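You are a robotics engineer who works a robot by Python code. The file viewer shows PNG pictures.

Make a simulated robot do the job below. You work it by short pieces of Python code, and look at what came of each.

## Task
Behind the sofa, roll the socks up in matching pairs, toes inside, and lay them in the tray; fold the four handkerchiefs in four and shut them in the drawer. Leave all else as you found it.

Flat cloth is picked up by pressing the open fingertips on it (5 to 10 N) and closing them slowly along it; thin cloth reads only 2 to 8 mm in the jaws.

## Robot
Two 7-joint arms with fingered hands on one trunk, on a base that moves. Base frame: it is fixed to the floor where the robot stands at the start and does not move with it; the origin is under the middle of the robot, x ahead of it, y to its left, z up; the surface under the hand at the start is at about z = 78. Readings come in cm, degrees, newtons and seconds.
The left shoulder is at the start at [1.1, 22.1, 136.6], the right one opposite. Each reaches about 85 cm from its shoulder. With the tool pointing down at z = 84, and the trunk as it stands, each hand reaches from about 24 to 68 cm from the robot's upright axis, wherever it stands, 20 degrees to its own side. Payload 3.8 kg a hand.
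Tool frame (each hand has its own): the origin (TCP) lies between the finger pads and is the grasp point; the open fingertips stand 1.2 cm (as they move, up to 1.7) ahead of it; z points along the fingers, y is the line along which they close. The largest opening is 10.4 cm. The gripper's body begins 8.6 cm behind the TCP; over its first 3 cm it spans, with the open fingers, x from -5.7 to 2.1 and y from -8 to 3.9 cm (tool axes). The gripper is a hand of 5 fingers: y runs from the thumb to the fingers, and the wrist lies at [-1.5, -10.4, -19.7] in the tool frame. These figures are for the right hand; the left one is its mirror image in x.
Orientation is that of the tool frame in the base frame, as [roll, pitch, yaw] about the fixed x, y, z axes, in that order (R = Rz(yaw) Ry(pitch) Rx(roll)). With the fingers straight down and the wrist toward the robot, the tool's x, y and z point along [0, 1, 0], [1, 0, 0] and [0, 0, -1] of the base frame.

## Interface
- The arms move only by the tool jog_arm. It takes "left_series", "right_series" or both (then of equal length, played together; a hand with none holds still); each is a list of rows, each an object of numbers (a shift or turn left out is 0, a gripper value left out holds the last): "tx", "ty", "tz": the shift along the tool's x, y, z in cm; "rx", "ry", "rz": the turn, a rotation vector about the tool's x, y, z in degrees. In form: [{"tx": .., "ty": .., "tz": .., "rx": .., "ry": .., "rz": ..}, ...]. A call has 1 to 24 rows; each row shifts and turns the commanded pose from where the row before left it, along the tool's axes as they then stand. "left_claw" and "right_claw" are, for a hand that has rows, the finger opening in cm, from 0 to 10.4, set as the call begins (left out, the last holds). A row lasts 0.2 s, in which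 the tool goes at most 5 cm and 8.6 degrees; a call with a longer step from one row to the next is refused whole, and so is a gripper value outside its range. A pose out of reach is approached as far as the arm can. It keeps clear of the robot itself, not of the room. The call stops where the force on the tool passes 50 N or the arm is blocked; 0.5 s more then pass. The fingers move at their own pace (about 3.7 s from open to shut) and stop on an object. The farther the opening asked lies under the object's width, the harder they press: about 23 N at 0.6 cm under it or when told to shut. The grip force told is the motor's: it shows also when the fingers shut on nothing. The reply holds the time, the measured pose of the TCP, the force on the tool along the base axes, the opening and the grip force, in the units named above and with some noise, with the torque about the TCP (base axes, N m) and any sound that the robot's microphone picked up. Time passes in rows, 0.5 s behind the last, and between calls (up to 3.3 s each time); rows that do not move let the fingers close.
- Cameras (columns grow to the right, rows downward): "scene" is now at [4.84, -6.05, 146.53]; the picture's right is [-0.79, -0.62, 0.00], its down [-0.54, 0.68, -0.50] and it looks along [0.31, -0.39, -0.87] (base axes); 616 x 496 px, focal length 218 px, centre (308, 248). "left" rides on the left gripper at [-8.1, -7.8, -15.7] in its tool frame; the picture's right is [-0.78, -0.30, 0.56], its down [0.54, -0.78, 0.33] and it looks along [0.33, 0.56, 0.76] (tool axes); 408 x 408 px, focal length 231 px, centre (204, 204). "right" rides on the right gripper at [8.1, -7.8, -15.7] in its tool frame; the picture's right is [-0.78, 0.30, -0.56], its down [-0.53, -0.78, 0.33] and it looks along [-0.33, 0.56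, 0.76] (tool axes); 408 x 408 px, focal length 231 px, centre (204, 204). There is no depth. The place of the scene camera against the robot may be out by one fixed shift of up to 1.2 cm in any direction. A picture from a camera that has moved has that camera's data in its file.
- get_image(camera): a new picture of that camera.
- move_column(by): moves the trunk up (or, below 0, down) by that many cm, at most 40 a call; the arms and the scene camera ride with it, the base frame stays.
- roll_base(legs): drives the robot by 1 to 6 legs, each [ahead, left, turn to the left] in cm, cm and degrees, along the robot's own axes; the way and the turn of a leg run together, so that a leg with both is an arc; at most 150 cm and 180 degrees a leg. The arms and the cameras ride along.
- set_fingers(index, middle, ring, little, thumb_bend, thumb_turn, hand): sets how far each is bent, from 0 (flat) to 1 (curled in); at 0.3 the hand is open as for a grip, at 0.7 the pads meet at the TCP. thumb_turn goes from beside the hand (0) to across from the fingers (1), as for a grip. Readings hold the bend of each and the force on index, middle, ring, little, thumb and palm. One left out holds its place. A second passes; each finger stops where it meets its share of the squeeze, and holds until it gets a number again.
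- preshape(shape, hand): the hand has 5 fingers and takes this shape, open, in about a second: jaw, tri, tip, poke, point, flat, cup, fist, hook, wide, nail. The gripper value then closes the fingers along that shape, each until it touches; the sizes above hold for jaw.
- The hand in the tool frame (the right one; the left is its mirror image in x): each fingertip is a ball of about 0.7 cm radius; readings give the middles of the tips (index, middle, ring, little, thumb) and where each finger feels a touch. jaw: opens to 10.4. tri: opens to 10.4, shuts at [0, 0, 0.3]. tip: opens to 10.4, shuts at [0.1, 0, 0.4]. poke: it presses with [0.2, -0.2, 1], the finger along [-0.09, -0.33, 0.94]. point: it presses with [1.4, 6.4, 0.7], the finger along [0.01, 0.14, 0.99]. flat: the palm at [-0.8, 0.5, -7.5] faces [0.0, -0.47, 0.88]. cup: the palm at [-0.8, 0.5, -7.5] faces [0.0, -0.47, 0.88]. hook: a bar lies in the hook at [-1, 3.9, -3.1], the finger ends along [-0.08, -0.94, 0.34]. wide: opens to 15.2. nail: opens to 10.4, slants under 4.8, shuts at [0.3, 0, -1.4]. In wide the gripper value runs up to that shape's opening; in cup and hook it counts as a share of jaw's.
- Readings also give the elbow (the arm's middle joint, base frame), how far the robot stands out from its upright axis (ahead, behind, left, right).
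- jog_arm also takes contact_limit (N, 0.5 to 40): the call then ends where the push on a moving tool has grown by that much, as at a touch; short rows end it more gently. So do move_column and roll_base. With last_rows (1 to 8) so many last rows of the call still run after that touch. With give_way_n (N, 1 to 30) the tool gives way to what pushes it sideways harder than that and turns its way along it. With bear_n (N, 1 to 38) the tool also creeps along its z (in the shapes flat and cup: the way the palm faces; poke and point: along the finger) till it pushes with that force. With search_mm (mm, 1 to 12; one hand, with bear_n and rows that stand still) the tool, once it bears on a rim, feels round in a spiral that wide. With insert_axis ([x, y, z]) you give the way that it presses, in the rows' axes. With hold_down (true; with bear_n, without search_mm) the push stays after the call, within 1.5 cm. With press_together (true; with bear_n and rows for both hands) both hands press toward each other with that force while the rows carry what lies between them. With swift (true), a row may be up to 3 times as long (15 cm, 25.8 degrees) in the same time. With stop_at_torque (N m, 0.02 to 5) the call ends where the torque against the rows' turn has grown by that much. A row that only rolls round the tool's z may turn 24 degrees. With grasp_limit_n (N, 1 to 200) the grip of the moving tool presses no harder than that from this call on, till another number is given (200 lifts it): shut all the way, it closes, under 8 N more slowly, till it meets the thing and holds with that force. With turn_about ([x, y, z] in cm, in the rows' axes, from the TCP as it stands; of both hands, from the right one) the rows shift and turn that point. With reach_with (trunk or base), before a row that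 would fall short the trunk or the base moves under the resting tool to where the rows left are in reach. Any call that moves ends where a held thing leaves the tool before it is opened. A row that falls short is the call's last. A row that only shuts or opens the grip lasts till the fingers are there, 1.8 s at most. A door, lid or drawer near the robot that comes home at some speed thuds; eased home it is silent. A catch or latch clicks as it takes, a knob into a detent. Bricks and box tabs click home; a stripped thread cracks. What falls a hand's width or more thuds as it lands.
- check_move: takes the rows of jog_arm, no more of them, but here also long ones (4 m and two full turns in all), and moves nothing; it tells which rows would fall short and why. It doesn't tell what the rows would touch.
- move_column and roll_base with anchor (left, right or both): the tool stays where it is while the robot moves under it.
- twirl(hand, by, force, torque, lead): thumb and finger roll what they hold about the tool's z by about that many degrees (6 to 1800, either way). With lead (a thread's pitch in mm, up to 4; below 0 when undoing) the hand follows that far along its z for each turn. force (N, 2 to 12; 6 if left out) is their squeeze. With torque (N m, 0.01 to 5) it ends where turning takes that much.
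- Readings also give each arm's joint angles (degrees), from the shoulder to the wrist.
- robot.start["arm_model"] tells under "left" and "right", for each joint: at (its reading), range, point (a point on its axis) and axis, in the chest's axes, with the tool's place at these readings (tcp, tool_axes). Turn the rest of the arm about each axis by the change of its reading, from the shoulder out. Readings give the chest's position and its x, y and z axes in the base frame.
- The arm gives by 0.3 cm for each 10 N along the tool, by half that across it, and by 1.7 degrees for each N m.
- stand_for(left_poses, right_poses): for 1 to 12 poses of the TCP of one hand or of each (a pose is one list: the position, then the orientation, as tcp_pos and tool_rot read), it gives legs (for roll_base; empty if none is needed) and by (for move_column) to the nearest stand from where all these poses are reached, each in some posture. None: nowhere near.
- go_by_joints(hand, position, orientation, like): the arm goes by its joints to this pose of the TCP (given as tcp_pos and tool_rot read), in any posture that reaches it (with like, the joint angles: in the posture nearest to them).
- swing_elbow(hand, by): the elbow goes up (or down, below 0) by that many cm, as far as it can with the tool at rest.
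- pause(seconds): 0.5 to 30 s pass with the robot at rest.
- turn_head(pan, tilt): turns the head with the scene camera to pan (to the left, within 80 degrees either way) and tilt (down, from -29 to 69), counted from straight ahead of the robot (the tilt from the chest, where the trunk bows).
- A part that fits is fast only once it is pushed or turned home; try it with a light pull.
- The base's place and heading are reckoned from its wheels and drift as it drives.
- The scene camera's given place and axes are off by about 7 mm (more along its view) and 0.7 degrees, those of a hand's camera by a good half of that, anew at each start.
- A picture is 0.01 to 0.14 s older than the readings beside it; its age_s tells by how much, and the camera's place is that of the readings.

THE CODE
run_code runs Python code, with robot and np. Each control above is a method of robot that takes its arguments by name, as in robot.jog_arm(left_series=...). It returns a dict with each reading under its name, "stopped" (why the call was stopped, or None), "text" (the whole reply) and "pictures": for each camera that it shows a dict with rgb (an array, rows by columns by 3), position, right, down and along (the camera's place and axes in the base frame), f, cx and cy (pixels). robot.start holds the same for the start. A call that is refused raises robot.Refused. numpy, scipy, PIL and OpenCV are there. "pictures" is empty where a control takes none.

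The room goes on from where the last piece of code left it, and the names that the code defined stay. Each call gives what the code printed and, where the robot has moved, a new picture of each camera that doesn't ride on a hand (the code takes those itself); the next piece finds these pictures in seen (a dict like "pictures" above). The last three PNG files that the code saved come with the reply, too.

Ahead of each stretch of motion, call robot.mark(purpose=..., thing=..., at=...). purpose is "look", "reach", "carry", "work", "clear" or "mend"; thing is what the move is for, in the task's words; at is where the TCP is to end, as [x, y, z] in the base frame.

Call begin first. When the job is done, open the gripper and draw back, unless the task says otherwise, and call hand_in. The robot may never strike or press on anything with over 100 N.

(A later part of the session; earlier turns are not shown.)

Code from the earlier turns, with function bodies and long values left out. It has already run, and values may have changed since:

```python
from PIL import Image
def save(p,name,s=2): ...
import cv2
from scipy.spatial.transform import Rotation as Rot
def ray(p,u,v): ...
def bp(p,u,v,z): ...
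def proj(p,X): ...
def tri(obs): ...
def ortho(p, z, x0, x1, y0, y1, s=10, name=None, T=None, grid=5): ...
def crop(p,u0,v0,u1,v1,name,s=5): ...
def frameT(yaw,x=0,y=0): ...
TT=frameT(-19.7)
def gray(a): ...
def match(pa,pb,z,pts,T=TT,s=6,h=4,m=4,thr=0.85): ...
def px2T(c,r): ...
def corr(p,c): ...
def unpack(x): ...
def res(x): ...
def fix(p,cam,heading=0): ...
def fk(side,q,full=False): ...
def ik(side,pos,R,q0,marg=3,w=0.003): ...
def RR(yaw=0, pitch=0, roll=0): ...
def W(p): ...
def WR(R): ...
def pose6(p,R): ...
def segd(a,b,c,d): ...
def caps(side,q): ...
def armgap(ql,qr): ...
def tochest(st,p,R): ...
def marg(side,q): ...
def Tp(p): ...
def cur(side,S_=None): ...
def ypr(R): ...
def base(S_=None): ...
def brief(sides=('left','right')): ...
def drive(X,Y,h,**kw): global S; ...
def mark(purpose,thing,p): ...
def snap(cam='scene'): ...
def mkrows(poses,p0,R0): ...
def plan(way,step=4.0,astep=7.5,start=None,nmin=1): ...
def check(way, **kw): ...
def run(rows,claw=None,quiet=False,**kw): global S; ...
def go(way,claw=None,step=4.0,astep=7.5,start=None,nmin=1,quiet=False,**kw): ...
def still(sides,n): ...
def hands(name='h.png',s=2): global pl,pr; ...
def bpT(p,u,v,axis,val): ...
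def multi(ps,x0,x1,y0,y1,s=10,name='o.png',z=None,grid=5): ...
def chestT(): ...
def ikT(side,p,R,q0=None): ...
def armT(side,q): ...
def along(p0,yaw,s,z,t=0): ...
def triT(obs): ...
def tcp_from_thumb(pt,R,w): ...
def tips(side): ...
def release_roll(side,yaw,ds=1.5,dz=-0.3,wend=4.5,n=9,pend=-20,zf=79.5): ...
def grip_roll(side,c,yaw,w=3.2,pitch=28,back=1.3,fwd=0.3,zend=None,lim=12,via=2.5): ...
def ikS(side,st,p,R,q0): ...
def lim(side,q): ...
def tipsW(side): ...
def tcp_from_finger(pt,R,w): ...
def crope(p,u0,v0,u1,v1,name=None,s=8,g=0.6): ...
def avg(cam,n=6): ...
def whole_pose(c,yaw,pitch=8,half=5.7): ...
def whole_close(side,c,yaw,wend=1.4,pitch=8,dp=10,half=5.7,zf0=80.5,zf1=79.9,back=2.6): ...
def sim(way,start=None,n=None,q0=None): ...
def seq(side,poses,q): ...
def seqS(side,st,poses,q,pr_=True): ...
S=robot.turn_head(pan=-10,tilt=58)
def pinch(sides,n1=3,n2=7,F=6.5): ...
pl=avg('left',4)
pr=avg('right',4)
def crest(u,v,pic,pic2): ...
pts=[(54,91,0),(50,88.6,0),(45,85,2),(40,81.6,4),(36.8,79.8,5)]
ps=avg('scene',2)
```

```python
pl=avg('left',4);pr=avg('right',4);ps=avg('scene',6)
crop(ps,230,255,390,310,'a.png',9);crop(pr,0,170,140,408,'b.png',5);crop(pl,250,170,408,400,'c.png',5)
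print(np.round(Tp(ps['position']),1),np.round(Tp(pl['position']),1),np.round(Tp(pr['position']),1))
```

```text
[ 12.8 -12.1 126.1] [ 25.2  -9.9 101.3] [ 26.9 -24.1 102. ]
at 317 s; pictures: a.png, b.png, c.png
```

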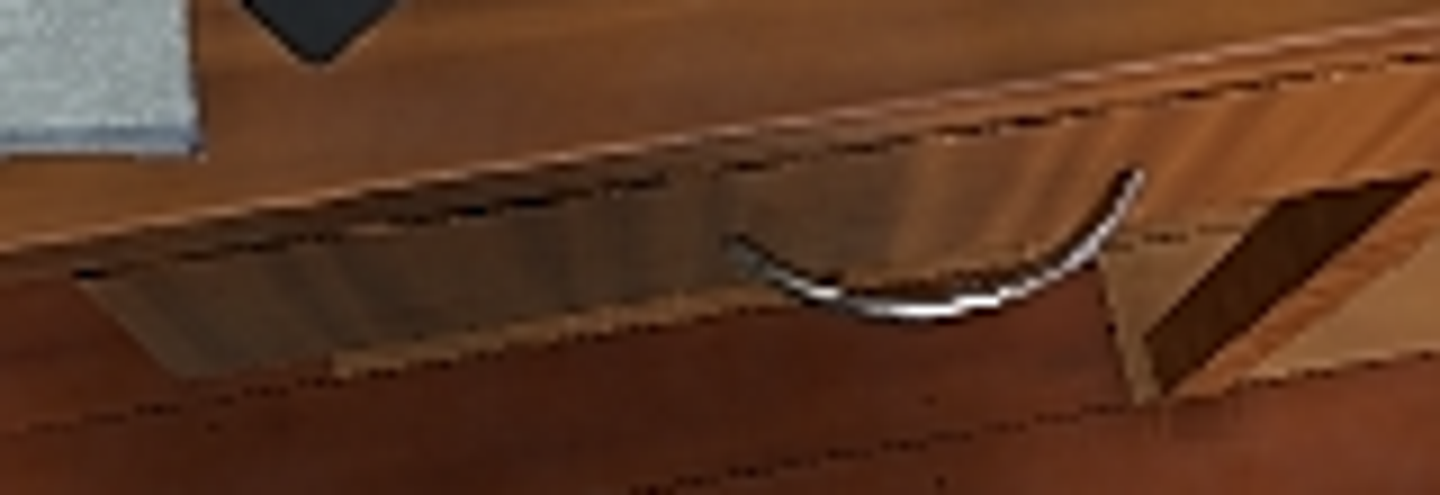

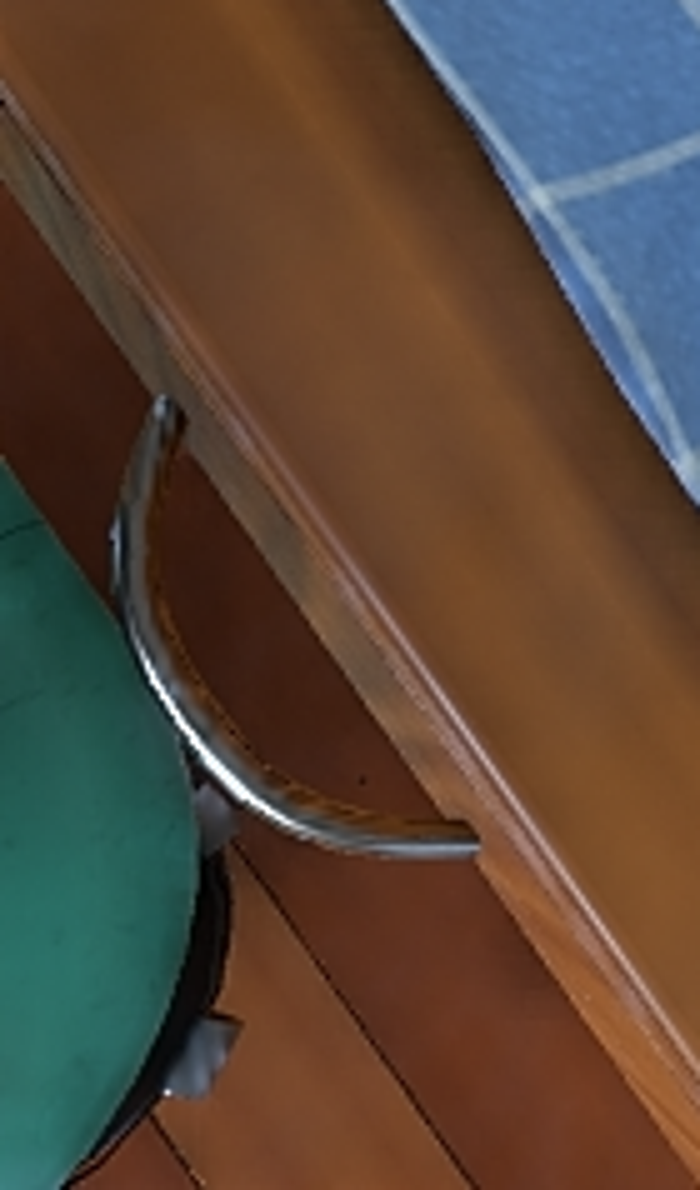

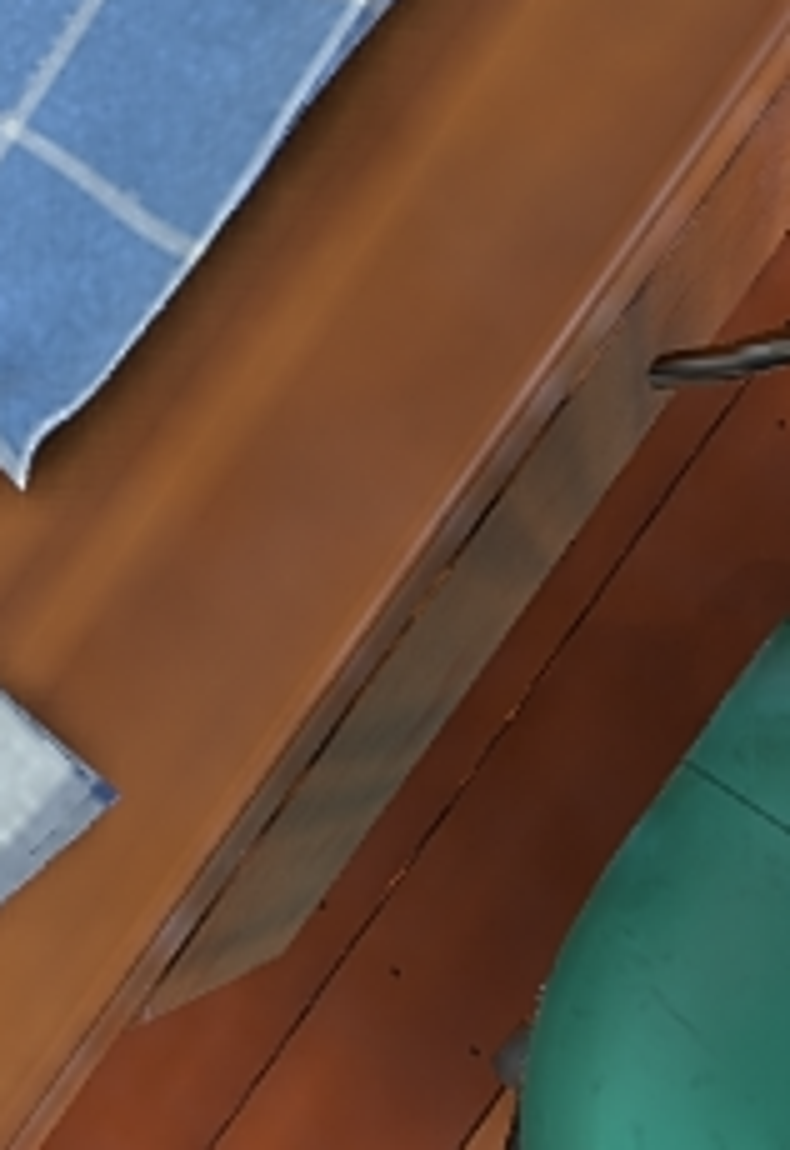

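```python
A=lambda u,v:(ps,230+u/9,255+v/9);Bq=lambda u,v:(pr,u/5,170+v/5);Cq=lambda u,v:(pl,250+u/5,170+v/5)
print('left end',triT([A(730,240),Bq(172,405),Cq(652,373)]),triT([Bq(172,405),Cq(652,373)]),triT([A(730,240),Bq(172,405)]))
print('right end',triT([A(1135,172),Bq(472,838)]))
print('front top-left',triT([A(75,275),Cq(142,1020)]),'bottom-left',triT([A(180,378),Cq(283,955)]))
for z in (65,67,69):
    print(z,[np.round(bpT(*Bq(u,v),2,z),1) for u,v in ((172,405),(140,600),(215,755),(330,835),(472,838))],np.round(bpT(*A(960,300),2,z),1))
print([np.round(bpT(*A(u,v),0,28.8),1) for u,v in ((75,275),(180,378),(730,240),(1135,172),(1430,172),(700,175))])
```

```text
left end (array([ 28.87, -17.34,  67.68]), np.float64(2.5)) (array([ 28.99, -17.34,  68.44]), np.float64(1.0)) (array([ 28.78, -17.24,  67.23]), np.float64(1.7))
right end (array([ 28.92, -30.35,  66.41]), np.float64(2.2))
front top-left (array([29.94,  1.54, 70.09]), np.float64(1.4)) bottom-left (array([29.77,  1.47, 56.9 ]), np.float64(0.3))
65 [array([ 29.1, -16.7,  65. ]), array([ 26.4, -20.6,  65. ]), array([ 25.9, -24.8,  65. ]), array([ 26.8, -28. ,  65. ]), array([ 29.1, -30.4,  65. ])] [ 26.  -24.4  65. ]
67 [array([ 29. , -17.1,  67. ]), array([ 26.4, -20.8,  67. ]), array([ 25.9, -24.7,  67. ]), array([ 26.8, -27.8,  67. ]), array([ 29. , -30.1,  67. ])] [ 25.6 -24.   67. ]
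69 [array([ 28.9, -17.5,  69. ]), array([ 26.4, -21. ,  69. ]), array([ 26. , -24.7,  69. ]), array([ 26.8, -27.6,  69. ]), array([ 28.9, -29.7,  69. ])] [ 25.2 -23.6  69. ]
[array([28.8,  0.7, 74.1]), array([28.8,  0.7, 60.9]), array([ 28.8, -17.4,  66.5]), array([ 28.8, -30.6,  66.4]), array([ 28.8, -43.1,  59.7]), array([ 28.8, -16.3,  73.8])]
at 317 s; pictures: none, as the robot has not moved
```

```python
def camfrom(side,p,R):
    sx=1 if side=='right' else -1
    base_={'right':dict(pos=[8.1,-7.8,-15.7],r=[-0.78,0.30,-0.56],d=[-0.53,-0.78,0.33],a=[-0.33,0.56,0.76]),'left':dict(pos=[-8.1,-7.8,-15.7],r=[-0.78,-0.30,0.56],d=[0.54,-0.78,0.33],a=[0.33,0.56,0.76])}[side]
    Rw=TT[:3,:3]@R
    return dict(position=W(np.array(p)+R@base_['pos']),right=Rw@base_['r'],down=Rw@base_['d'],along=Rw@base_['a'],f=231,cx=204,cy=204)
c1=camfrom('right',(32.64,-20.12,84.94),RR(90,0));c2=camfrom('right',(33.06,-14.04,91.99),RR(90,-4.8))
print('knee far cap',triT([(c1,(1030-816)/2,125/2),(c2,(975-816)/2,212/2)]))
for zz in (55,62,70): print(zz,np.round(bpT(c1,(1045-816)/2,140/2,2,zz),1),np.round(bpT(c2,(990-816)/2,225/2,2,zz),1))
print('shoulders',armT('left',np.array(S['left_joint angles']))[1].round(1),armT('right',np.array(S['right_joint angles']))[1].round(1))
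def seqE(side,st,poses,q):
    X,Y,h=st;b=base();Rz=Rot.from_euler('z',h-b[2],degrees=True).as_matrix()
    for p_,R_ in poses:
        q,e=ikS(side,st,p_,R_,q);a=(armT(side,q)-[b[0],b[1],0])@Rz.T+[X,Y,0]
        print('  ',np.round(p_,1),ypr(R_).round(),f'e{e:.1f}',np.round(q).astype(int),lim(side,q),'elb',a[3].round(),'wr',a[5].round())
    return q
for st in [(0,20,0),(-4,18,0)]:
    print(st);q=np.array([30,40,-20,120,40,-80,30.])
    q=seqE('right',st,[((35,-15,88),RR(10,10)),((22,-23,75),RR(0,45)),((26.7,-23.7,67.3),RR(0,55)),((12,-23.7,67.3),RR(0,55)),((-3,-23.7,67.3),RR(0,55))],q)
    q=seqE('right',st,[((41,-19,79),RR(90,0)),((20,-25,92),RR(90,0)),((20,-22,76),RR(90,0)),((20,-40,64),RR(90,20)),((20,-8,64),RR(90,-15))],np.array([30,40,-20,120,60,-80,-20.]))
    q=seqE('right',st,[((43,2,79),RR(0,0)),((25,-20,92),RR(0,0)),((22,-35,76),RR(0,0)),((8,-35,64),RR(0,0)),((8,-12,64),RR(0,0))],np.array([30,40,-20,120,40,-80,30.]))
```

```text
knee far cap (array([14.18,  1.59, 74.97]), np.float64(1.5))
55 [ 8.3 24.2 55. ] [ 9.8 14.6 55. ]
62 [10.8 16.2 62. ] [11.8 10.  62. ]
70 [13.6  7.  70. ] [14.1  4.7 70. ]
shoulders [  5.3  11.1 116.2] [  5.2 -33.2 116.2]
(0, 20, 0)
   [ 35 -15  88] [10. 10. -0.] e0.2 [-24  19  39 141  52 -74 -17] 3j4 elb [ -7. -13.  92.] wr [ 22. -19. 106.]
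   [ 22 -23  75] [ 0. 45.  0.] e0.0 [ -25  -20   65  108  108  -69 -100] 3j2 elb [-9.  5. 91.] wr [  1. -25.  82.]
   [ 26.7 -23.7  67.3] [ 0. 55.  0.] e0.0 [ -11  -12   66   79  114  -75 -120] 11j2 elb [-3.  1. 88.] wr [  5. -25.  70.]
   [ 12.  -23.7  67.3] [ 0. 55.  0.] e0.0 [ -22  -11   74   72  122  -91 -123] 12j2 elb [-9.  1. 90.] wr [-10. -25.  70.]
   [ -3.  -23.7  67.3] [ 0. 55.  0.] e0.0 [ -31    0   79   44  126 -111 -133] 4j6 elb [-13.  -5.  93.] wr [-25. -25.  70.]
   [ 41 -19  79] [90. -0.  0.] e0.0 [ 14  50   2  85  87 -97 -91] 18j6 elb [ 10. -24.  98.] wr [ 43. -29.  99.]
   [ 20 -25  92] [90. -0.  0.] e0.0 [ -43   46   65  117  107 -112  -91] 3j6 elb [ -9. -25. 103.] wr [ 22. -35. 112.]
   [ 20 -22  76] [90. -0.  0.] e0.0 [ -41   40   41  111   90  -94 -104] 21j6 elb [ -9. -22. 101.] wr [ 22. -32.  96.]
   [ 20 -40  64] [90. 20.  0.] e3.6 [  22   53   13   11   72 -105 -161] 9j4 elb [ 12. -26. 100.] wr [ 20. -52.  83.]
   [20 -8 64] [ 90. -15.  -0.] e0.0 [ -30    8   16  120   37  -89 -101] 24j4 elb [-10.  -7.  92.] wr [ 22. -13.  86.]
   [43  2 79] [ 0. -0.  0.] e0.0 [  8  43 -27 127  13 -76  45] 17j4 elb [  8. -21.  94.] wr [33.  0. 99.]
   [ 25 -20  92] [ 0. -0.  0.] e2.6 [ -20   16   62  141   65 -101  -17] 3j4 elb [ -6. -13.  91.] wr [ 16. -25. 112.]
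   [ 22 -35  76] [ 0. -0.  0.] e0.0 [-23  11  63 110  60 -78 -50] 34j2 elb [ -8. -10.  91.] wr [ 12. -37.  96.]
   [  8 -35  64] [ 0. -0.  0.] e0.0 [-27   2  70  91  70 -71 -81] 25j2 elb [-11.  -6.  92.] wr [ -2. -37.  84.]
   [  8 -12  64] [ 0. -0.  0.] e0.0 [-60 -20  32 122  70 -39 -75] 3j2 elb [-20.   6. 103.] wr [ -2. -14.  84.]
(-4, 18, 0)
   [ 35 -15  88] [10. 10. -0.] e0.0 [-20  27  30 138  46 -71  -6] 6j4 elb [ -8. -19.  93.] wr [ 22. -19. 106.]
   [ 22 -23  75] [ 0. 45.  0.] e0.0 [ -26  -20   57  111  106  -61 -100] 3j2 elb [-13.   4.  92.] wr [  1. -25.  82.]
   [ 26.7 -23.7  67.3] [ 0. 55.  0.] e0.0 [ -11  -13   60   81  115  -69 -121] 10j2 elb [-7. -0. 88.] wr [  5. -25.  70.]
   [ 12.  -23.7  67.3] [ 0. 55.  0.] e0.0 [ -22  -14   68   78  123  -84 -124] 9j2 elb [-13.   1.  90.] wr [-10. -25.  70.]
   [ -3.  -23.7  67.3] [ 0. 55.  0.] e0.0 [ -31   -8   74   59  129 -103 -131] 12j6 elb [-17.  -3.  93.] wr [-25. -25.  70.]
   [ 41 -19  79] [90. -0.  0.] e0.0 [ 25  47  -7  78  85 -96 -90] 19j6 elb [ 10. -25.  98.] wr [ 43. -29.  99.]
   [ 20 -25  92] [90. -0.  0.] e0.0 [ -31   48   56  116  104 -112  -85] 3j6 elb [ -9. -28. 101.] wr [ 22. -35. 112.]
   [ 20 -22  76] [90. -0.  0.] e0.0 [-32  41  34 110  88 -95 -99] 20j6 elb [-10. -25.  99.] wr [ 22. -32.  96.]
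   [ 20 -40  64] [90. 20.  0.] e3.3 [  27   51   10   11   72 -104 -157] 9j4 elb [ 10. -27. 100.] wr [ 20. -53.  82.]
   [20 -8 64] [ 90. -15.  -0.] e0.0 [-23  11  10 116  37 -89 -94] 26j6 elb [-11. -10.  90.] wr [ 22. -13.  86.]
   [43  2 79] [ 0. -0.  0.] e0.0 [ 18  37 -32 119  13 -77  43] 25j4 elb [  8. -20.  93.] wr [33.  0. 99.]
   [ 25 -20  92] [ 0. -0.  0.] e2.4 [ -14   20   51  141   56 -102  -10] 3j4 elb [ -7. -16.  91.] wr [ 17. -25. 112.]
   [ 22 -35  76] [ 0. -0.  0.] e0.0 [-21  12  57 112  56 -76 -44] 32j4 elb [-11. -13.  91.] wr [ 12. -37.  96.]
   [  8 -35  64] [ 0. -0.  0.] e0.0 [-28   0  64  96  67 -67 -75] 23j2 elb [-15.  -7.  91.] wr [ -2. -37.  84.]
   [  8 -12  64] [ 0. -0.  0.] e0.0 [-57 -20  28 125  57 -38 -65] 3j2 elb [-23.   5. 102.] wr [ -2. -14.  84.]
at 317 s; pictures: none, as the robot has not moved
```

```python
for st,pt,yw in [((-20,-2,0),50,0),((-22,0,0),50,10),((-22,-2,0),45,15),((-24,-4,0),50,15)]:
    print(st);q=np.array(S['right_joint angles'])
    q=seqE('right',st,[((16.4,-18,86),RR(28,0)),((17,-24,77),RR(yw+5,25)),((21,-24,70),RR(yw,pt-5)),((26.7,-23.7,67.3),RR(yw,pt)),((12,-23.7,67.3),RR(yw,pt)),((-2,-23.7,67.3),RR(yw,pt))],q)
    q=seqE('right',st,[((41,-19,79),RR(90,0)),((20,-22,76),RR(90,0)),((20,-40,64),RR(90,10)),((20,-8,64),RR(90,-15))],np.array([50,30,-40,90,60,-60,-20.]))
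    q=seqE('left',st,[((43,2,79),RR(0,0)),((24,-10,76),RR(0,0)),((10,-10,64),RR(0,0)),((22,-10,64),RR(-45,0)),((20,-20,64),RR(-90,0))],np.array([60,30,-70,90,40,-70,50.]))
```

```text
(-20, -2, 0)
   [ 16.4 -18.   86. ] [28. -0.  0.] e0.8 [ 36  76 -51 141  44 -57  40] 3j4 elb [ -9. -52. 109.] wr [  9. -24. 106.]
   [ 17 -24  77] [ 5. 25.  0.] e0.0 [ 11  78 -63 134 -40 -54 105] 10j4 elb [-13. -52. 108.] wr [ -1. -27.  90.]
   [ 21 -24  70] [ 0. 45.  0.] e0.0 [ 11  57 -70 105 -74 -63 127] 39j4 elb [-13. -47.  98.] wr [ -0. -26.  77.]
   [ 26.7 -23.7  67.3] [ 0. 50.  0.] e0.0 [ 17  47 -70  89 -80 -61 134] 38j7 elb [-10. -44.  95.] wr [  5. -25.  72.]
   [ 12.  -23.7  67.3] [ 0. 50.  0.] e0.0 [  3  54 -77 100 -88 -78 134] 37j6 elb [-16. -46.  97.] wr [-10. -25.  72.]
   [ -2.  -23.7  67.3] [ 0. 50.  0.] e0.0 [ -9  54 -84  98 -98 -93 136] 22j6 elb [-20. -46.  97.] wr [-24. -25.  72.]
   [ 41 -19  79] [90. -0.  0.] e0.0 [ 64  18 -37  38  76 -84 -87] 31j6 elb [ 10. -31. 103.] wr [ 42. -29.  99.]
   [ 20 -22  76] [90. -0.  0.] e0.0 [ 18  49 -25 104  83 -75 -67] 40j4 elb [ -9. -45.  97.] wr [ 22. -32.  96.]
   [ 20 -40  64] [90. 10.  0.] e0.0 [  24   43  -18   51   95  -86 -117] 29j6 elb [ -6. -43.  96.] wr [ 22. -54.  82.]
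   [20 -8 64] [ 90. -15.  -0.] e0.0 [ 21  17 -38  87  41 -76 -57] 39j6 elb [ -6. -31.  89.] wr [ 22. -13.  86.]
   [43  2 79] [ 0. -0.  0.] e0.0 [ 65  18 -71  72  28 -65  57] 41j2 elb [  9.  27. 102.] wr [33.  3. 99.]
   [ 24 -10  76] [ 0. -0.  0.] e0.0 [ 53  12 -82  97  11 -86  81] 29j6 elb [ 6. 24. 96.] wr [14. -9. 96.]
   [ 10 -10  64] [ 0. -0.  0.] e0.0 [ 38  12 -97  96  -7 -85  97] 30j6 elb [-1. 24. 91.] wr [-0. -9. 84.]
   [ 22 -10  64] [-45.  -0.   0.] e0.0 [  64   17 -107   84   23  -37   58] 40j2 elb [  8.  26. 100.] wr [16. -2. 84.]
   [ 20 -20  64] [-90.  -0.   0.] e0.0 [ 54  -2 -87  56  76 -39 -42] 21j2 elb [ 6. 17. 96.] wr [ 21. -10.  84.]
(-22, 0, 0)
   [ 16.4 -18.   86. ] [28. -0.  0.] e0.0 [ 34  79 -48 139  46 -53  38] 5j4 elb [-12. -50. 110.] wr [  8. -24. 106.]
   [ 17 -24  77] [15. 25. -0.] e0.0 [ 11  84 -59 129 -44 -37 111] 15j4 elb [-15. -51. 111.] wr [  0. -30.  90.]
   [ 21 -24  70] [10. 45.  0.] e0.0 [ 12  62 -67 101 -84 -51 139] 33j7 elb [-15. -47. 100.] wr [  0. -29.  77.]
   [ 26.7 -23.7  67.3] [10. 50.  0.] e0.0 [ 20  51 -69  84 -93 -51 149] 23j7 elb [-12. -43.  96.] wr [  5. -29.  72.]
   [ 12.  -23.7  67.3] [10. 50.  0.] e0.0 [  5  60 -74  97 -96 -68 144] 28j7 elb [-17. -46.  99.] wr [ -9. -29.  72.]
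   [ -2.  -23.7  67.3] [10. 50.  0.] e0.0 [  -8   61  -81   98 -104  -85  143] 29j7 elb [-21. -46. 100.] wr [-23. -29.  72.]
   [ 41 -19  79] [90. -0.  0.] e0.3 [  75   11  -33   13   72  -82 -100] 11j4 elb [ 11. -26. 108.] wr [ 42. -29.  99.]
   [ 20 -22  76] [90. -0.  0.] e0.0 [ 17  41 -16  98  78 -84 -72] 31j6 elb [-10. -41.  95.] wr [ 22. -32.  96.]
   [ 20 -40  64] [90. 10.  0.] e0.0 [  33   38  -13   36   85  -91 -124] 24j6 elb [ -4. -39.  96.] wr [ 21. -54.  82.]
   [20 -8 64] [ 90. -15.  -0.] e0.0 [ 21  14 -31  84  39 -79 -64] 36j6 elb [ -8. -28.  89.] wr [ 22. -13.  86.]
   [43  2 79] [ 0. -0.  0.] e0.0 [ 67  12 -72  62  29 -62  55] 35j2 elb [  8.  25. 103.] wr [33.  3. 99.]
   [ 24 -10  76] [ 0. -0.  0.] e0.0 [ 56   7 -82  90  12 -84  80] 30j2 elb [ 5. 23. 97.] wr [14. -9. 96.]
   [ 10 -10  64] [ 0. -0.  0.] e0.0 [ 41   8 -96  91  -4 -83  96] 31j2 elb [-2. 23. 92.] wr [-0. -9. 84.]
   [ 22 -10  64] [-45.  -0.   0.] e0.0 [  64   12 -106   77   27  -35   54] 35j2 elb [  7.  26. 100.] wr [16. -2. 84.]
   [ 20 -20  64] [-90.  -0.   0.] e0.0 [ 53 -10 -81  43  77 -42 -50] 13j2 elb [ 3. 15. 97.] wr [ 21. -10.  84.]
(-22, -2, 0)
   [ 16.4 -18.   86. ] [28. -0.  0.] e0.0 [ 35  74 -49 139  43 -58  39] 5j4 elb [-11. -51. 108.] wr [  8. -24. 106.]
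   [ 17 -24  77] [20. 25.  0.] e0.0 [ 10  82 -56 129 -44 -33 108] 15j4 elb [-15. -53. 110.] wr [  1. -31.  90.]
   [ 21 -24  70] [15. 40.  0.] e0.0 [ 11  63 -63 105 -81 -42 135] 37j7 elb [-15. -49. 101.] wr [  1. -31.  78.]
   [ 26.7 -23.7  67.3] [15. 45.  0.] e0.0 [ 19  52 -66  87 -93 -41 147] 25j7 elb [-12. -45.  97.] wr [  6. -31.  74.]
   [ 12.  -23.7  67.3] [15. 45.  0.] e0.0 [  4  62 -71 102 -95 -59 142] 30j7 elb [-17. -49. 100.] wr [ -8. -31.  74.]
   [ -2.  -23.7  67.3] [15. 45.  0.] e0.0 [  -9   64  -79  103 -104  -76  141] 31j7 elb [-21. -49. 101.] wr [-22. -31.  74.]
   [ 41 -19  79] [90. -0.  0.] e0.1 [ 75   9 -33  14  72 -82 -98] 12j4 elb [ 11. -27. 107.] wr [ 42. -29.  99.]
   [ 20 -22  76] [90. -0.  0.] e0.0 [ 19  43 -21 100  78 -81 -69] 34j6 elb [-10. -43.  95.] wr [ 22. -32.  96.]
   [ 20 -40  64] [90. 10.  0.] e0.0 [  29   39  -15   43   89  -89 -119] 26j6 elb [ -6. -42.  96.] wr [ 22. -54.  82.]
   [20 -8 64] [ 90. -15.  -0.] e0.0 [ 23  14 -35  83  39 -77 -61] 37j2 elb [ -7. -29.  89.] wr [ 22. -13.  86.]
   [43  2 79] [ 0. -0.  0.] e0.0 [ 67  15 -71  65  30 -62  54] 38j2 elb [  8.  25. 102.] wr [33.  3. 99.]
   [ 24 -10  76] [ 0. -0.  0.] e0.0 [ 55  11 -81  93  12 -84  79] 31j6 elb [ 4. 23. 97.] wr [14. -9. 96.]
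   [ 10 -10  64] [ 0. -0.  0.] e0.0 [ 40  12 -95  94  -5 -83  96] 32j6 elb [-2. 23. 91.] wr [-0. -9. 84.]
   [ 22 -10  64] [-45.  -0.   0.] e0.0 [  65   16 -106   80   27  -35   54] 39j2 elb [  6.  26. 100.] wr [16. -2. 84.]
   [ 20 -20  64] [-90.  -0.   0.] e0.0 [ 54  -5 -83  50  78 -41 -48] 18j2 elb [ 4. 15. 97.] wr [ 21. -10.  84.]
(-24, -4, 0)
   [ 16.4 -18.   86. ] [28. -0.  0.] e0.0 [ 39  66 -51 136  42 -63  38] 8j4 elb [-10. -52. 105.] wr [  8. -24. 106.]
   [ 17 -24  77] [20. 25.  0.] e0.0 [-24  48  -9 127   3 -23  35] 17j4 elb [-27. -48.  98.] wr [  1. -32.  90.]
   [ 21 -24  70] [15. 45.  0.] e0.0 [-19  20  -7  99  -4  12  19] 43j2 elb [-29. -36.  90.] wr [  1. -31.  77.]
   [ 26.7 -23.7  67.3] [15. 50.  0.] e0.0 [ -6  16 -10  81  -5  23  18] 39j2 elb [-23. -34.  88.] wr [  6. -31.  72.]
   [ 12.  -23.7  67.3] [15. 50.  0.] e0.0 [-31  15  -4  97  -5  31  13] 35j1 elb [-35. -33.  92.] wr [ -9. -31.  72.]
   [ -2.  -23.7  67.3] [15. 50.  0.] e0.0 [-51  12  -2 100  -5  47   8] 15j1 elb [-42. -32.  99.] wr [-23. -31.  72.]
   [ 41 -19  79] [90. -0.  0.] e1.2 [ 76   7 -34  11  72 -78 -97] 9j4 elb [  9. -28. 108.] wr [ 41. -29.  99.]
   [ 20 -22  76] [90. -0.  0.] e9.9 [  69   10  -33    5   75 -101 -106] 3j4 elb [  7. -29. 105.] wr [ 36. -35.  89.]
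   [ 20 -40  64] [90. 10.  0.] e1.2 [  54   29  -24    5   84  -90 -134] 3j4 elb [  2. -39. 100.] wr [ 23. -55.  81.]
   [20 -8 64] [ 90. -15.  -0.] e0.0 [ 28  11 -37  76  40 -76 -60] 34j2 elb [ -7. -30.  90.] wr [ 22. -13.  86.]
   [43  2 79] [ 0. -0.  0.] e0.0 [ 68  14 -70  59  33 -59  50] 37j2 elb [  6.  23. 103.] wr [33.  3. 99.]
   [ 24 -10  76] [ 0. -0.  0.] e0.0 [ 55  14 -79  93  14 -81  77] 34j6 elb [ 2. 22. 97.] wr [14. -9. 96.]
   [ 10 -10  64] [ 0. -0.  0.] e0.0 [ 40  16 -93  96  -5 -80  93] 35j6 elb [-4. 23. 92.] wr [-0. -9. 84.]
   [ 22 -10  64] [-45.  -0.   0.] e0.0 [  66   18 -106   79   31  -32   50] 41j2 elb [  5.  24. 101.] wr [16. -2. 84.]
   [ 20 -20  64] [-90.  -0.   0.] e0.0 [ 54  -3 -80  47  80 -43 -54] 20j2 elb [ 2. 14. 97.] wr [ 21. -10.  84.]
at 317 s; pictures: none, as the robot has not moved
```

```python
mark('reach','drawer',(26,-24,67.2))
drive(-19.6,-1.5,0)
Rh=RR(15,48);ph=np.array([26.0,-24,67.2])
way={'right':[((17.5,-23,79),RR(16,20)),(ph-Rh[:,2]*6,Rh)],'left':[((21,3,87),RR(-18,0)),((28,4,88),RR(-10,0))]}
Q=sim(way)
check({'right':way['right']+[(ph,Rh),(ph-[15,0,0],Rh),(ph-[28,0,0],Rh)]})
```

```text
t 319.0 stopped: None base [-19.6  -1.3  -0.2] chest [-19.   -1.5 116.7] bow 7.1
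  left [16.7   2.69 86.06] ypr [-27.9   3.2  -0.3] F [ 0.   0.  -0.2] w 2.68 g 0.1 ff [0.0, 0.0, 0.0, 0.0, 0.0, 0.0] q [69, 53, -89, 140, 27, -70, 66]
  right [ 16.71 -17.28  86.13] ypr [28.2 -0.1  2.9] F [ 0.1 -0.1  0.1] w 2.72 g 0.0 ff [0.0, 0.0, 0.0, 0.0, 0.0, 0.1] q [33, 77, -49, 142, 45, -54, 41]
 0 r [ 17. -20.  84.] e0.6 3j4 [ 28  84 -53 141  30 -42  52] l [18.  3. 86.] e0.0 7j4 [ 70  51 -87 137  29 -72  67] gap 11.1
 2 r [ 17. -23.  79.] e0.0 6j4 [ 16  86 -59 138 -23 -38  93] l [21.  3. 87.] e0.0 12j4 [ 72  47 -85 132  34 -76  69] gap 16.0
 4 r [ 19. -24.  75.] e0.0 21j4 [  8  78 -62 123 -65 -42 124] l [24.  3. 87.] e0.0 18j4 [ 73  45 -83 126  36 -77  69] gap 24.0
 6 r [ 22. -25.  71.] e0.0 27j7 [ 10  64 -66 102 -93 -52 145] l [28.  4. 88.] e0.0 25j4 [ 75  43 -82 119  38 -77  69] gap 29.1
 6 r [ 22. -25.  71.] e0.0 27j7 [ 10  64 -66 102 -93 -52 145] l [28.  4. 88.] e0.0 25j4 [ 75  43 -82 119  38 -77  69] gap 29.1
check: every row is in reach
right fingertips at the last pose, as now bent (base frame): [[-8.2, -21.5, 68.4], [-8.3, -23.2, 68.5], [-8.7, -24.9, 68.6], [-9.7, -26.3, 69.6], [-11.1, -21.9, 65.4]]
at 319 s; pictures: scene
```

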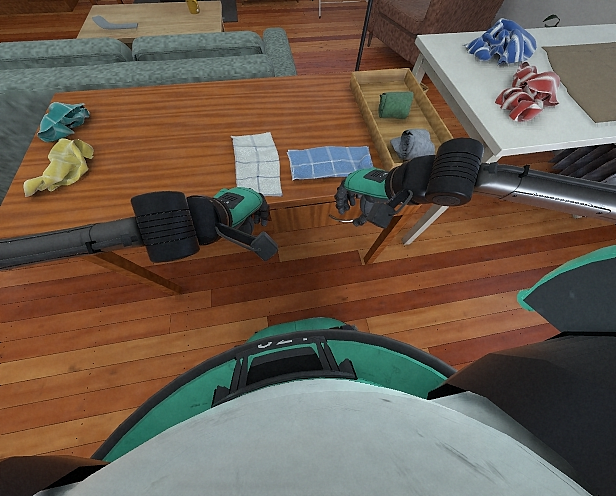

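```python
way['right'][0]=((19,-23,79),RR(16,20))
go(way)
pr=avg('right',3);pl=avg('left',3);ps=avg('scene',3)
im=pr['rgb'].astype('uint8').copy();im=cv2.resize(im,None,fx=3,fy=3,interpolation=cv2.INTER_CUBIC)
for P_ in [(28.9,-17.2,67.3),(28.9,-30.2,67.3),(25.9,-23.7,67.3)]:
    u,v=proj(pr,W(P_))*3;cv2.circle(im,(int(u),int(v)),5,(255,0,0),1)
Image.fromarray(im).save('a.png');crop(ps,220,120,440,270,'sc.png',5)
```

```text
t 321.0 stopped: None base [-19.6  -1.3  -0.2] chest [-18.9  -1.5 116.7] bow 7.2
  right [ 21.72 -25.16  71.15] ypr [15.  48.   0.1] F [0.6 0.1 0. ] w 2.72 g 0.0 ff [0.1, 0.0, 0.1, 0.0, 0.0, 0.1] q [2, 63, -57, 102, -97, -48, 146]
  left [28.11  3.95 87.97] ypr [-10.   -0.   -0.1] F [-0.3 -0.2  0. ] w 2.68 g 0.1 ff [0.1, 0.1, 0.0, 0.0, 0.0, 0.0] q [75, 43, -82, 119, 38, -77, 69]
  ! left joints allow a turn about the tool's z of: [220.0, -110.0]
  ! right joints allow a turn about the tool's z of: [200.0, -80.0]
at 321 s; pictures: scene, a.png, sc.png
```

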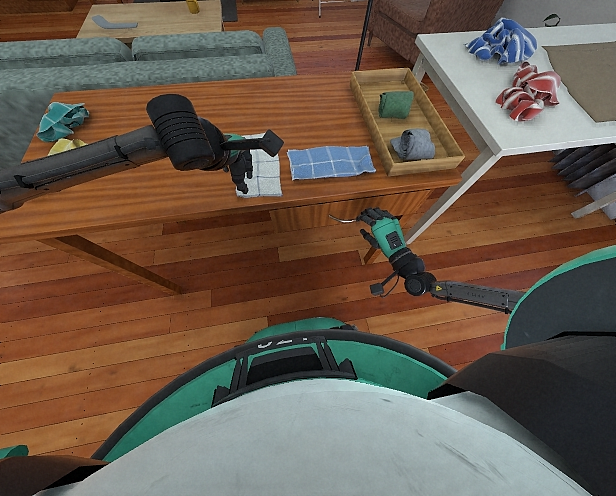

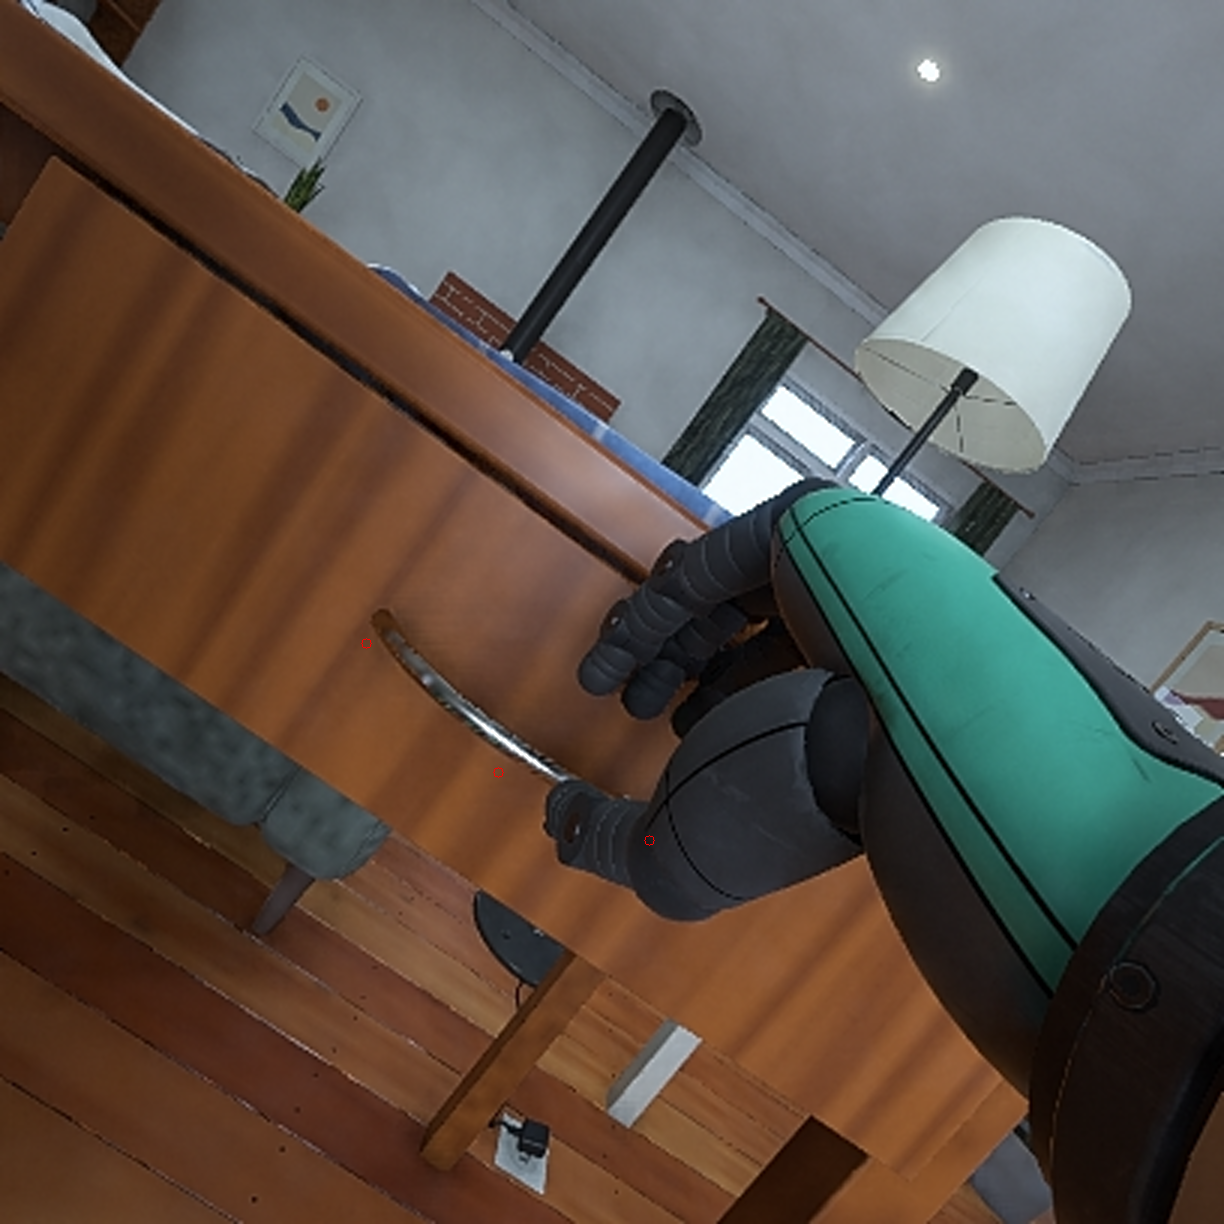

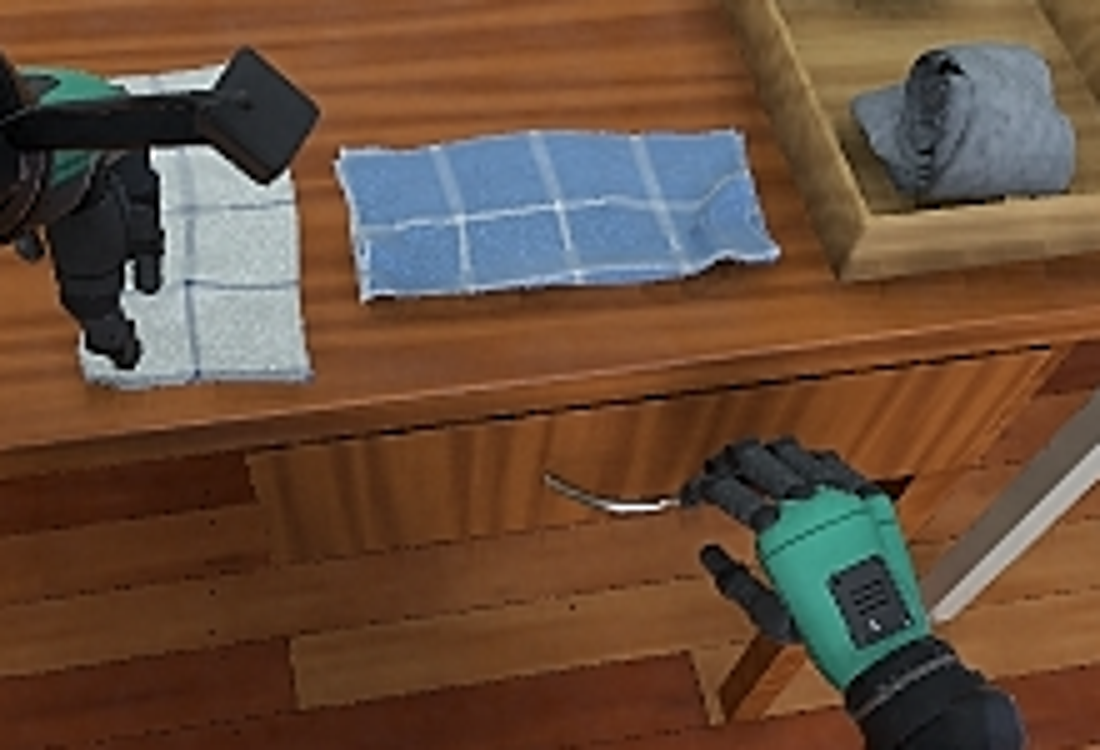

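```python
print(bpT(pr,380/3,617/3,0,28.9).round(2),bpT(pr,513/3,745/3,0,25.9).round(2),bpT(pr,470/3,712/3,0,26.1).round(2))
print(triT([(pr,380/3,617/3),(ps,220+545/5,120+478/5)]),triT([(pr,53/3,157/3),(ps,220+246/5,120+456/5)]))
print([bpT(ps,220+u/5,120+v/5,2,68.4).round(1) for u,v in ((545,478),(600,503),(645,508),(680,502))])
# earlier top view from the right hand, at the true height
print([np.round(bpT(*(camfrom('right',(36.98,-26.96,86.01),RR(28.1,0,2.8)),u/5,170+v/5),2,68.4),1) for u,v in ((172,405),(140,600),(215,755),(330,835),(472,838))])
multi([pr,pl,ps],28,60,-36,14,s=10,name='o.png')
```

```text
[ 28.9  -17.05  68.39] [ 25.9  -23.55  68.35] [ 26.1  -21.76  68.36]
(array([ 27.84, -17.11,  68.65]), np.float64(1.4)) (array([28.34,  0.5 , 74.8 ]), np.float64(4.1))
[array([ 27.9, -17. ,  68.4]), array([ 25.6, -20. ,  68.4]), array([ 24.8, -22.7,  68.4]), array([ 24.9, -24.9,  68.4])]
[array([ 28.5, -17.1,  68.4]), array([ 26. , -20.7,  68.4]), array([ 25.5, -24.5,  68.4]), array([ 26.4, -27.5,  68.4]), array([ 28.5, -29.6,  68.4])]
at 321 s; pictures: o.png
```

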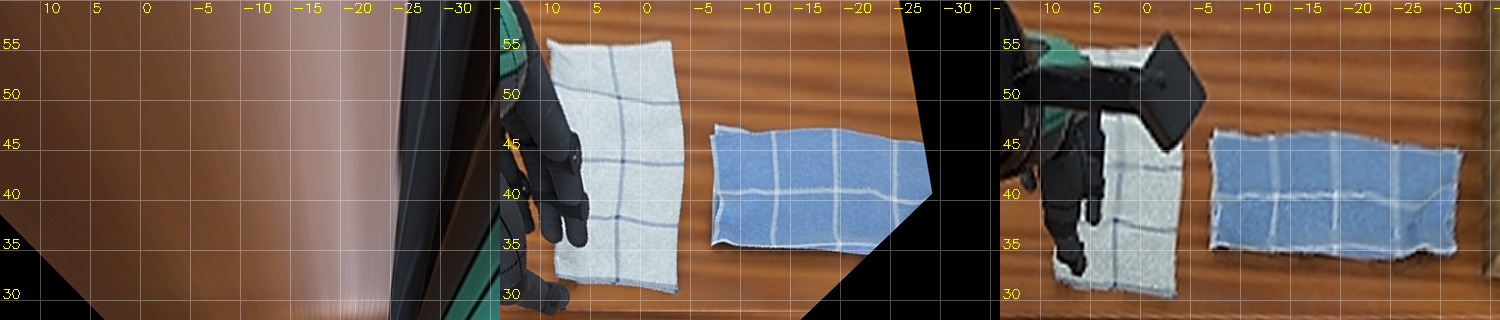

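```python
ph=np.array([25.85,-23.7,68.3])
mark('reach','drawer',ph)
go({'right':[(ph-Rh[:,2]*2.5,Rh)]},step=2,quiet=True)
go({'right':[(ph,Rh)]},step=0.8,contact_limit=8)
run(still(['right'],5),claw={'right':0},grasp_limit_n=25)
print(tips('right').round(1))
pr=snap('right');crop(pr,100,130,330,330,'a.png',4)
```

```text
t 323.3 stopped: None base [-19.6  -1.3  -0.2] chest [-19.   -1.5 116.7] bow 7.1
  right [ 25.63 -23.74  68.38] ypr [14.9 48.2  0.2] F [-4.6 -0.8  1.9] w 2.72 g 0.0 ff [0.1, 3.2, 2.1, 0.0, 0.0, 0.0] q [9, 54, -58, 92, -100, -44, 148]
  ! right joints allow a turn about the tool's z of: [220.0, -110.0]
t 325.6 stopped: None base [-19.6  -1.3  -0.2] chest [-18.8  -1.6 116.6] bow 7.2
  right [ 25.98 -23.72  68.19] ypr [15.1 47.9  0.1] F [ 4.3 -0.6  0. ] w 0.04 g 23.2 ff [12.5, 5.2, 2.6, 0.1, 19.0, 0.0] q [9, 53, -58, 91, -100, -44, 148]
  ! right joints allow a turn about the tool's z of: [220.0, -110.0]
[[ 26.7 -23.2  68.4]
 [ 26.8 -24.5  68.4]
 [ 26.9 -26.3  68.2]
 [ 26.4 -27.9  69.2]
 [ 25.5 -23.8  67.4]]
at 326 s; pictures: scene, a.png
```

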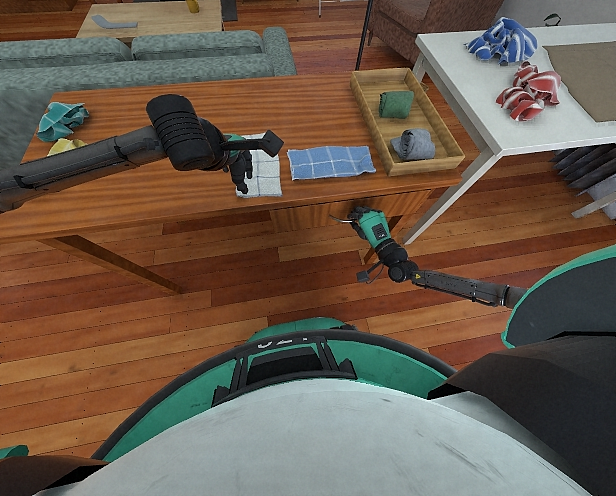

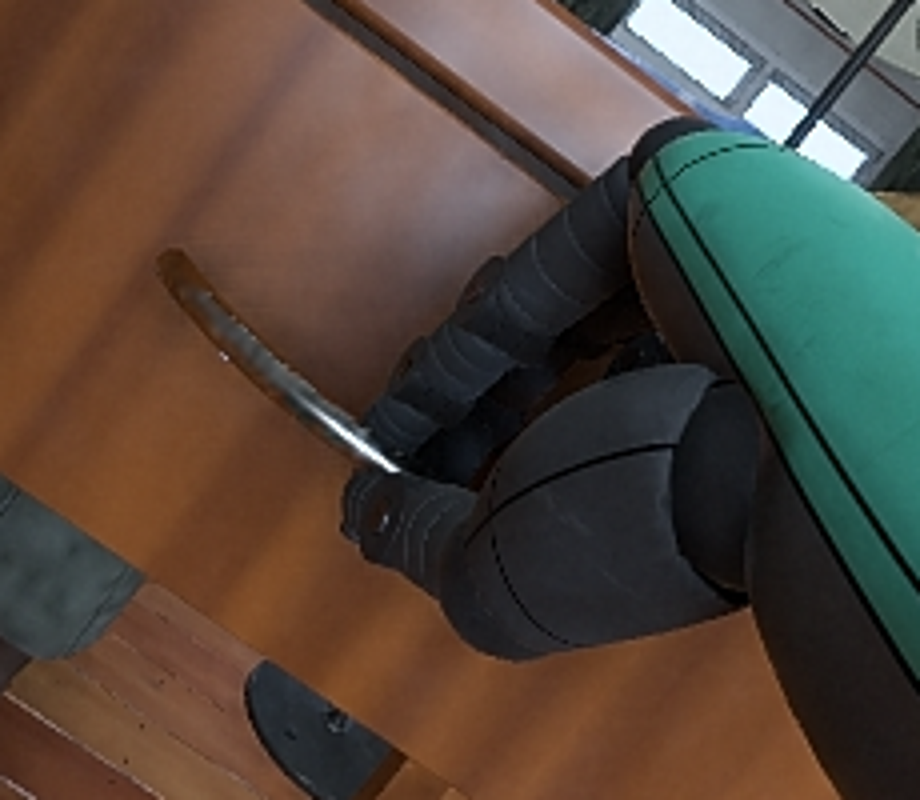

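```python
p,R=cur('right');P_HANDLE=p.copy()
mark('work','drawer',p-[28,0,0])
go({'right':[(p-[18,0,0],R)]},step=1.2,give_way_n=8)
ps=avg('scene',2);crop(ps,220,120,460,330,'sc.png',4)
```

```text
t 329.1 stopped: None base [-19.6  -1.3  -0.2] chest [-18.9  -1.6 116.6] bow 7.2
  right [  7.87 -23.78  68.16] ypr [14.9 48.  -0. ] F [ 3.6 -1.6  0.2] w 0.0 g 23.1 ff [14.8, 3.1, 1.7, 4.4, 21.5, 0.0] q [-11, 63, -64, 103, -106, -66, 144]
  ! right joints allow a turn about the tool's z of: [60.0, -100.0]
at 329 s; pictures: scene, sc.png
```

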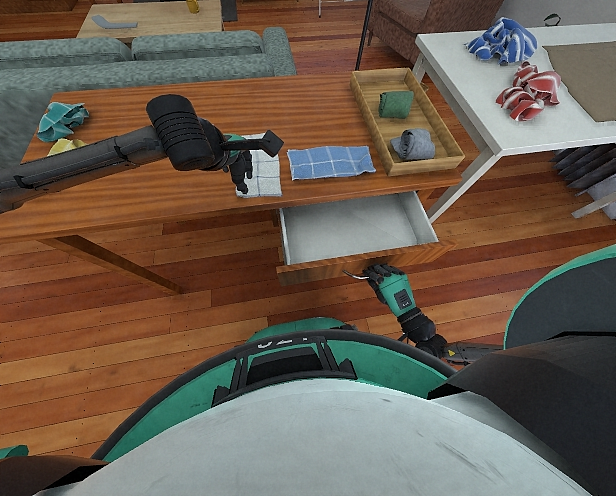

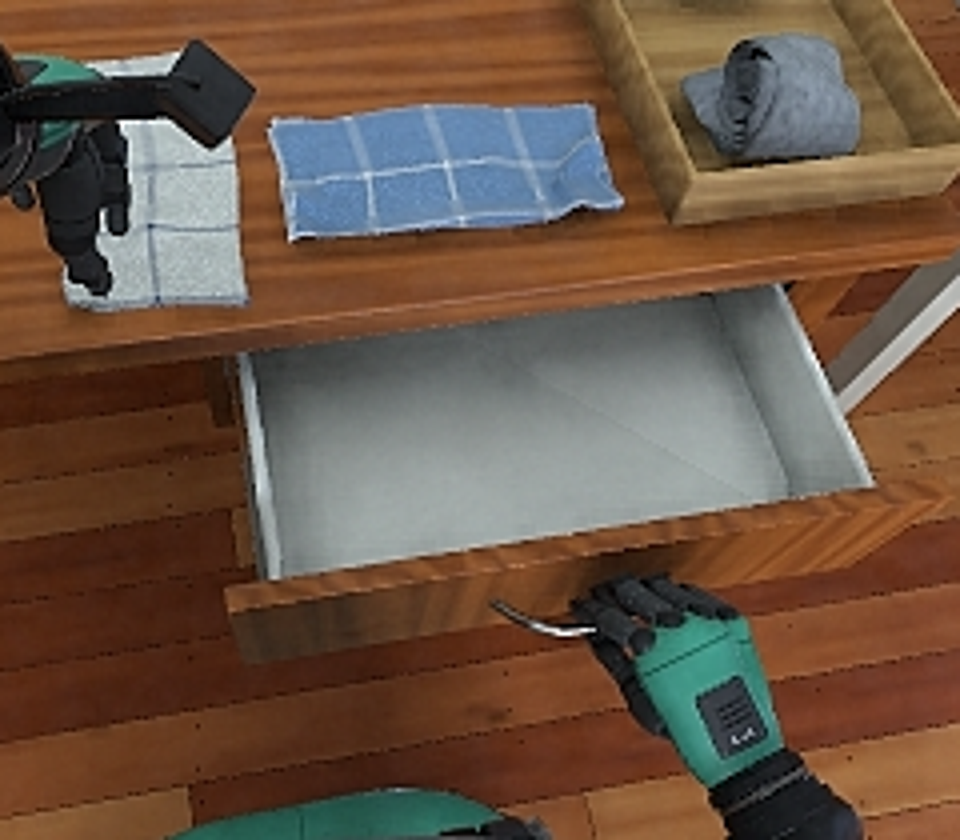

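```python
p,R=cur('right')
go({'right':[([P_HANDLE[0]-28,p[1],p[2]],R)]},step=1.0,contact_limit=8)
ps=avg('scene',3);pl=avg('left',2);crop(ps,220,120,500,400,'sc.png',4);crop(pl,0,0,408,408,'a.png',2)
```

```text
t 333.6 stopped: None base [-19.6  -1.3  -0.2] chest [-18.8  -1.6 116.6] bow 7.2
  right [ -1.91 -23.76  68.14] ypr [15.  48.  -0.4] F [ 4. -1.  0.] w 0.0 g 22.3 ff [14.3, 2.7, 1.8, 3.0, 21.3, 0.1] q [-20, 62, -69, 102, -112, -78, 143]
  ! right joints allow a turn about the tool's z of: [60.0, -110.0]
at 334 s; pictures: scene, sc.png, a.png
```

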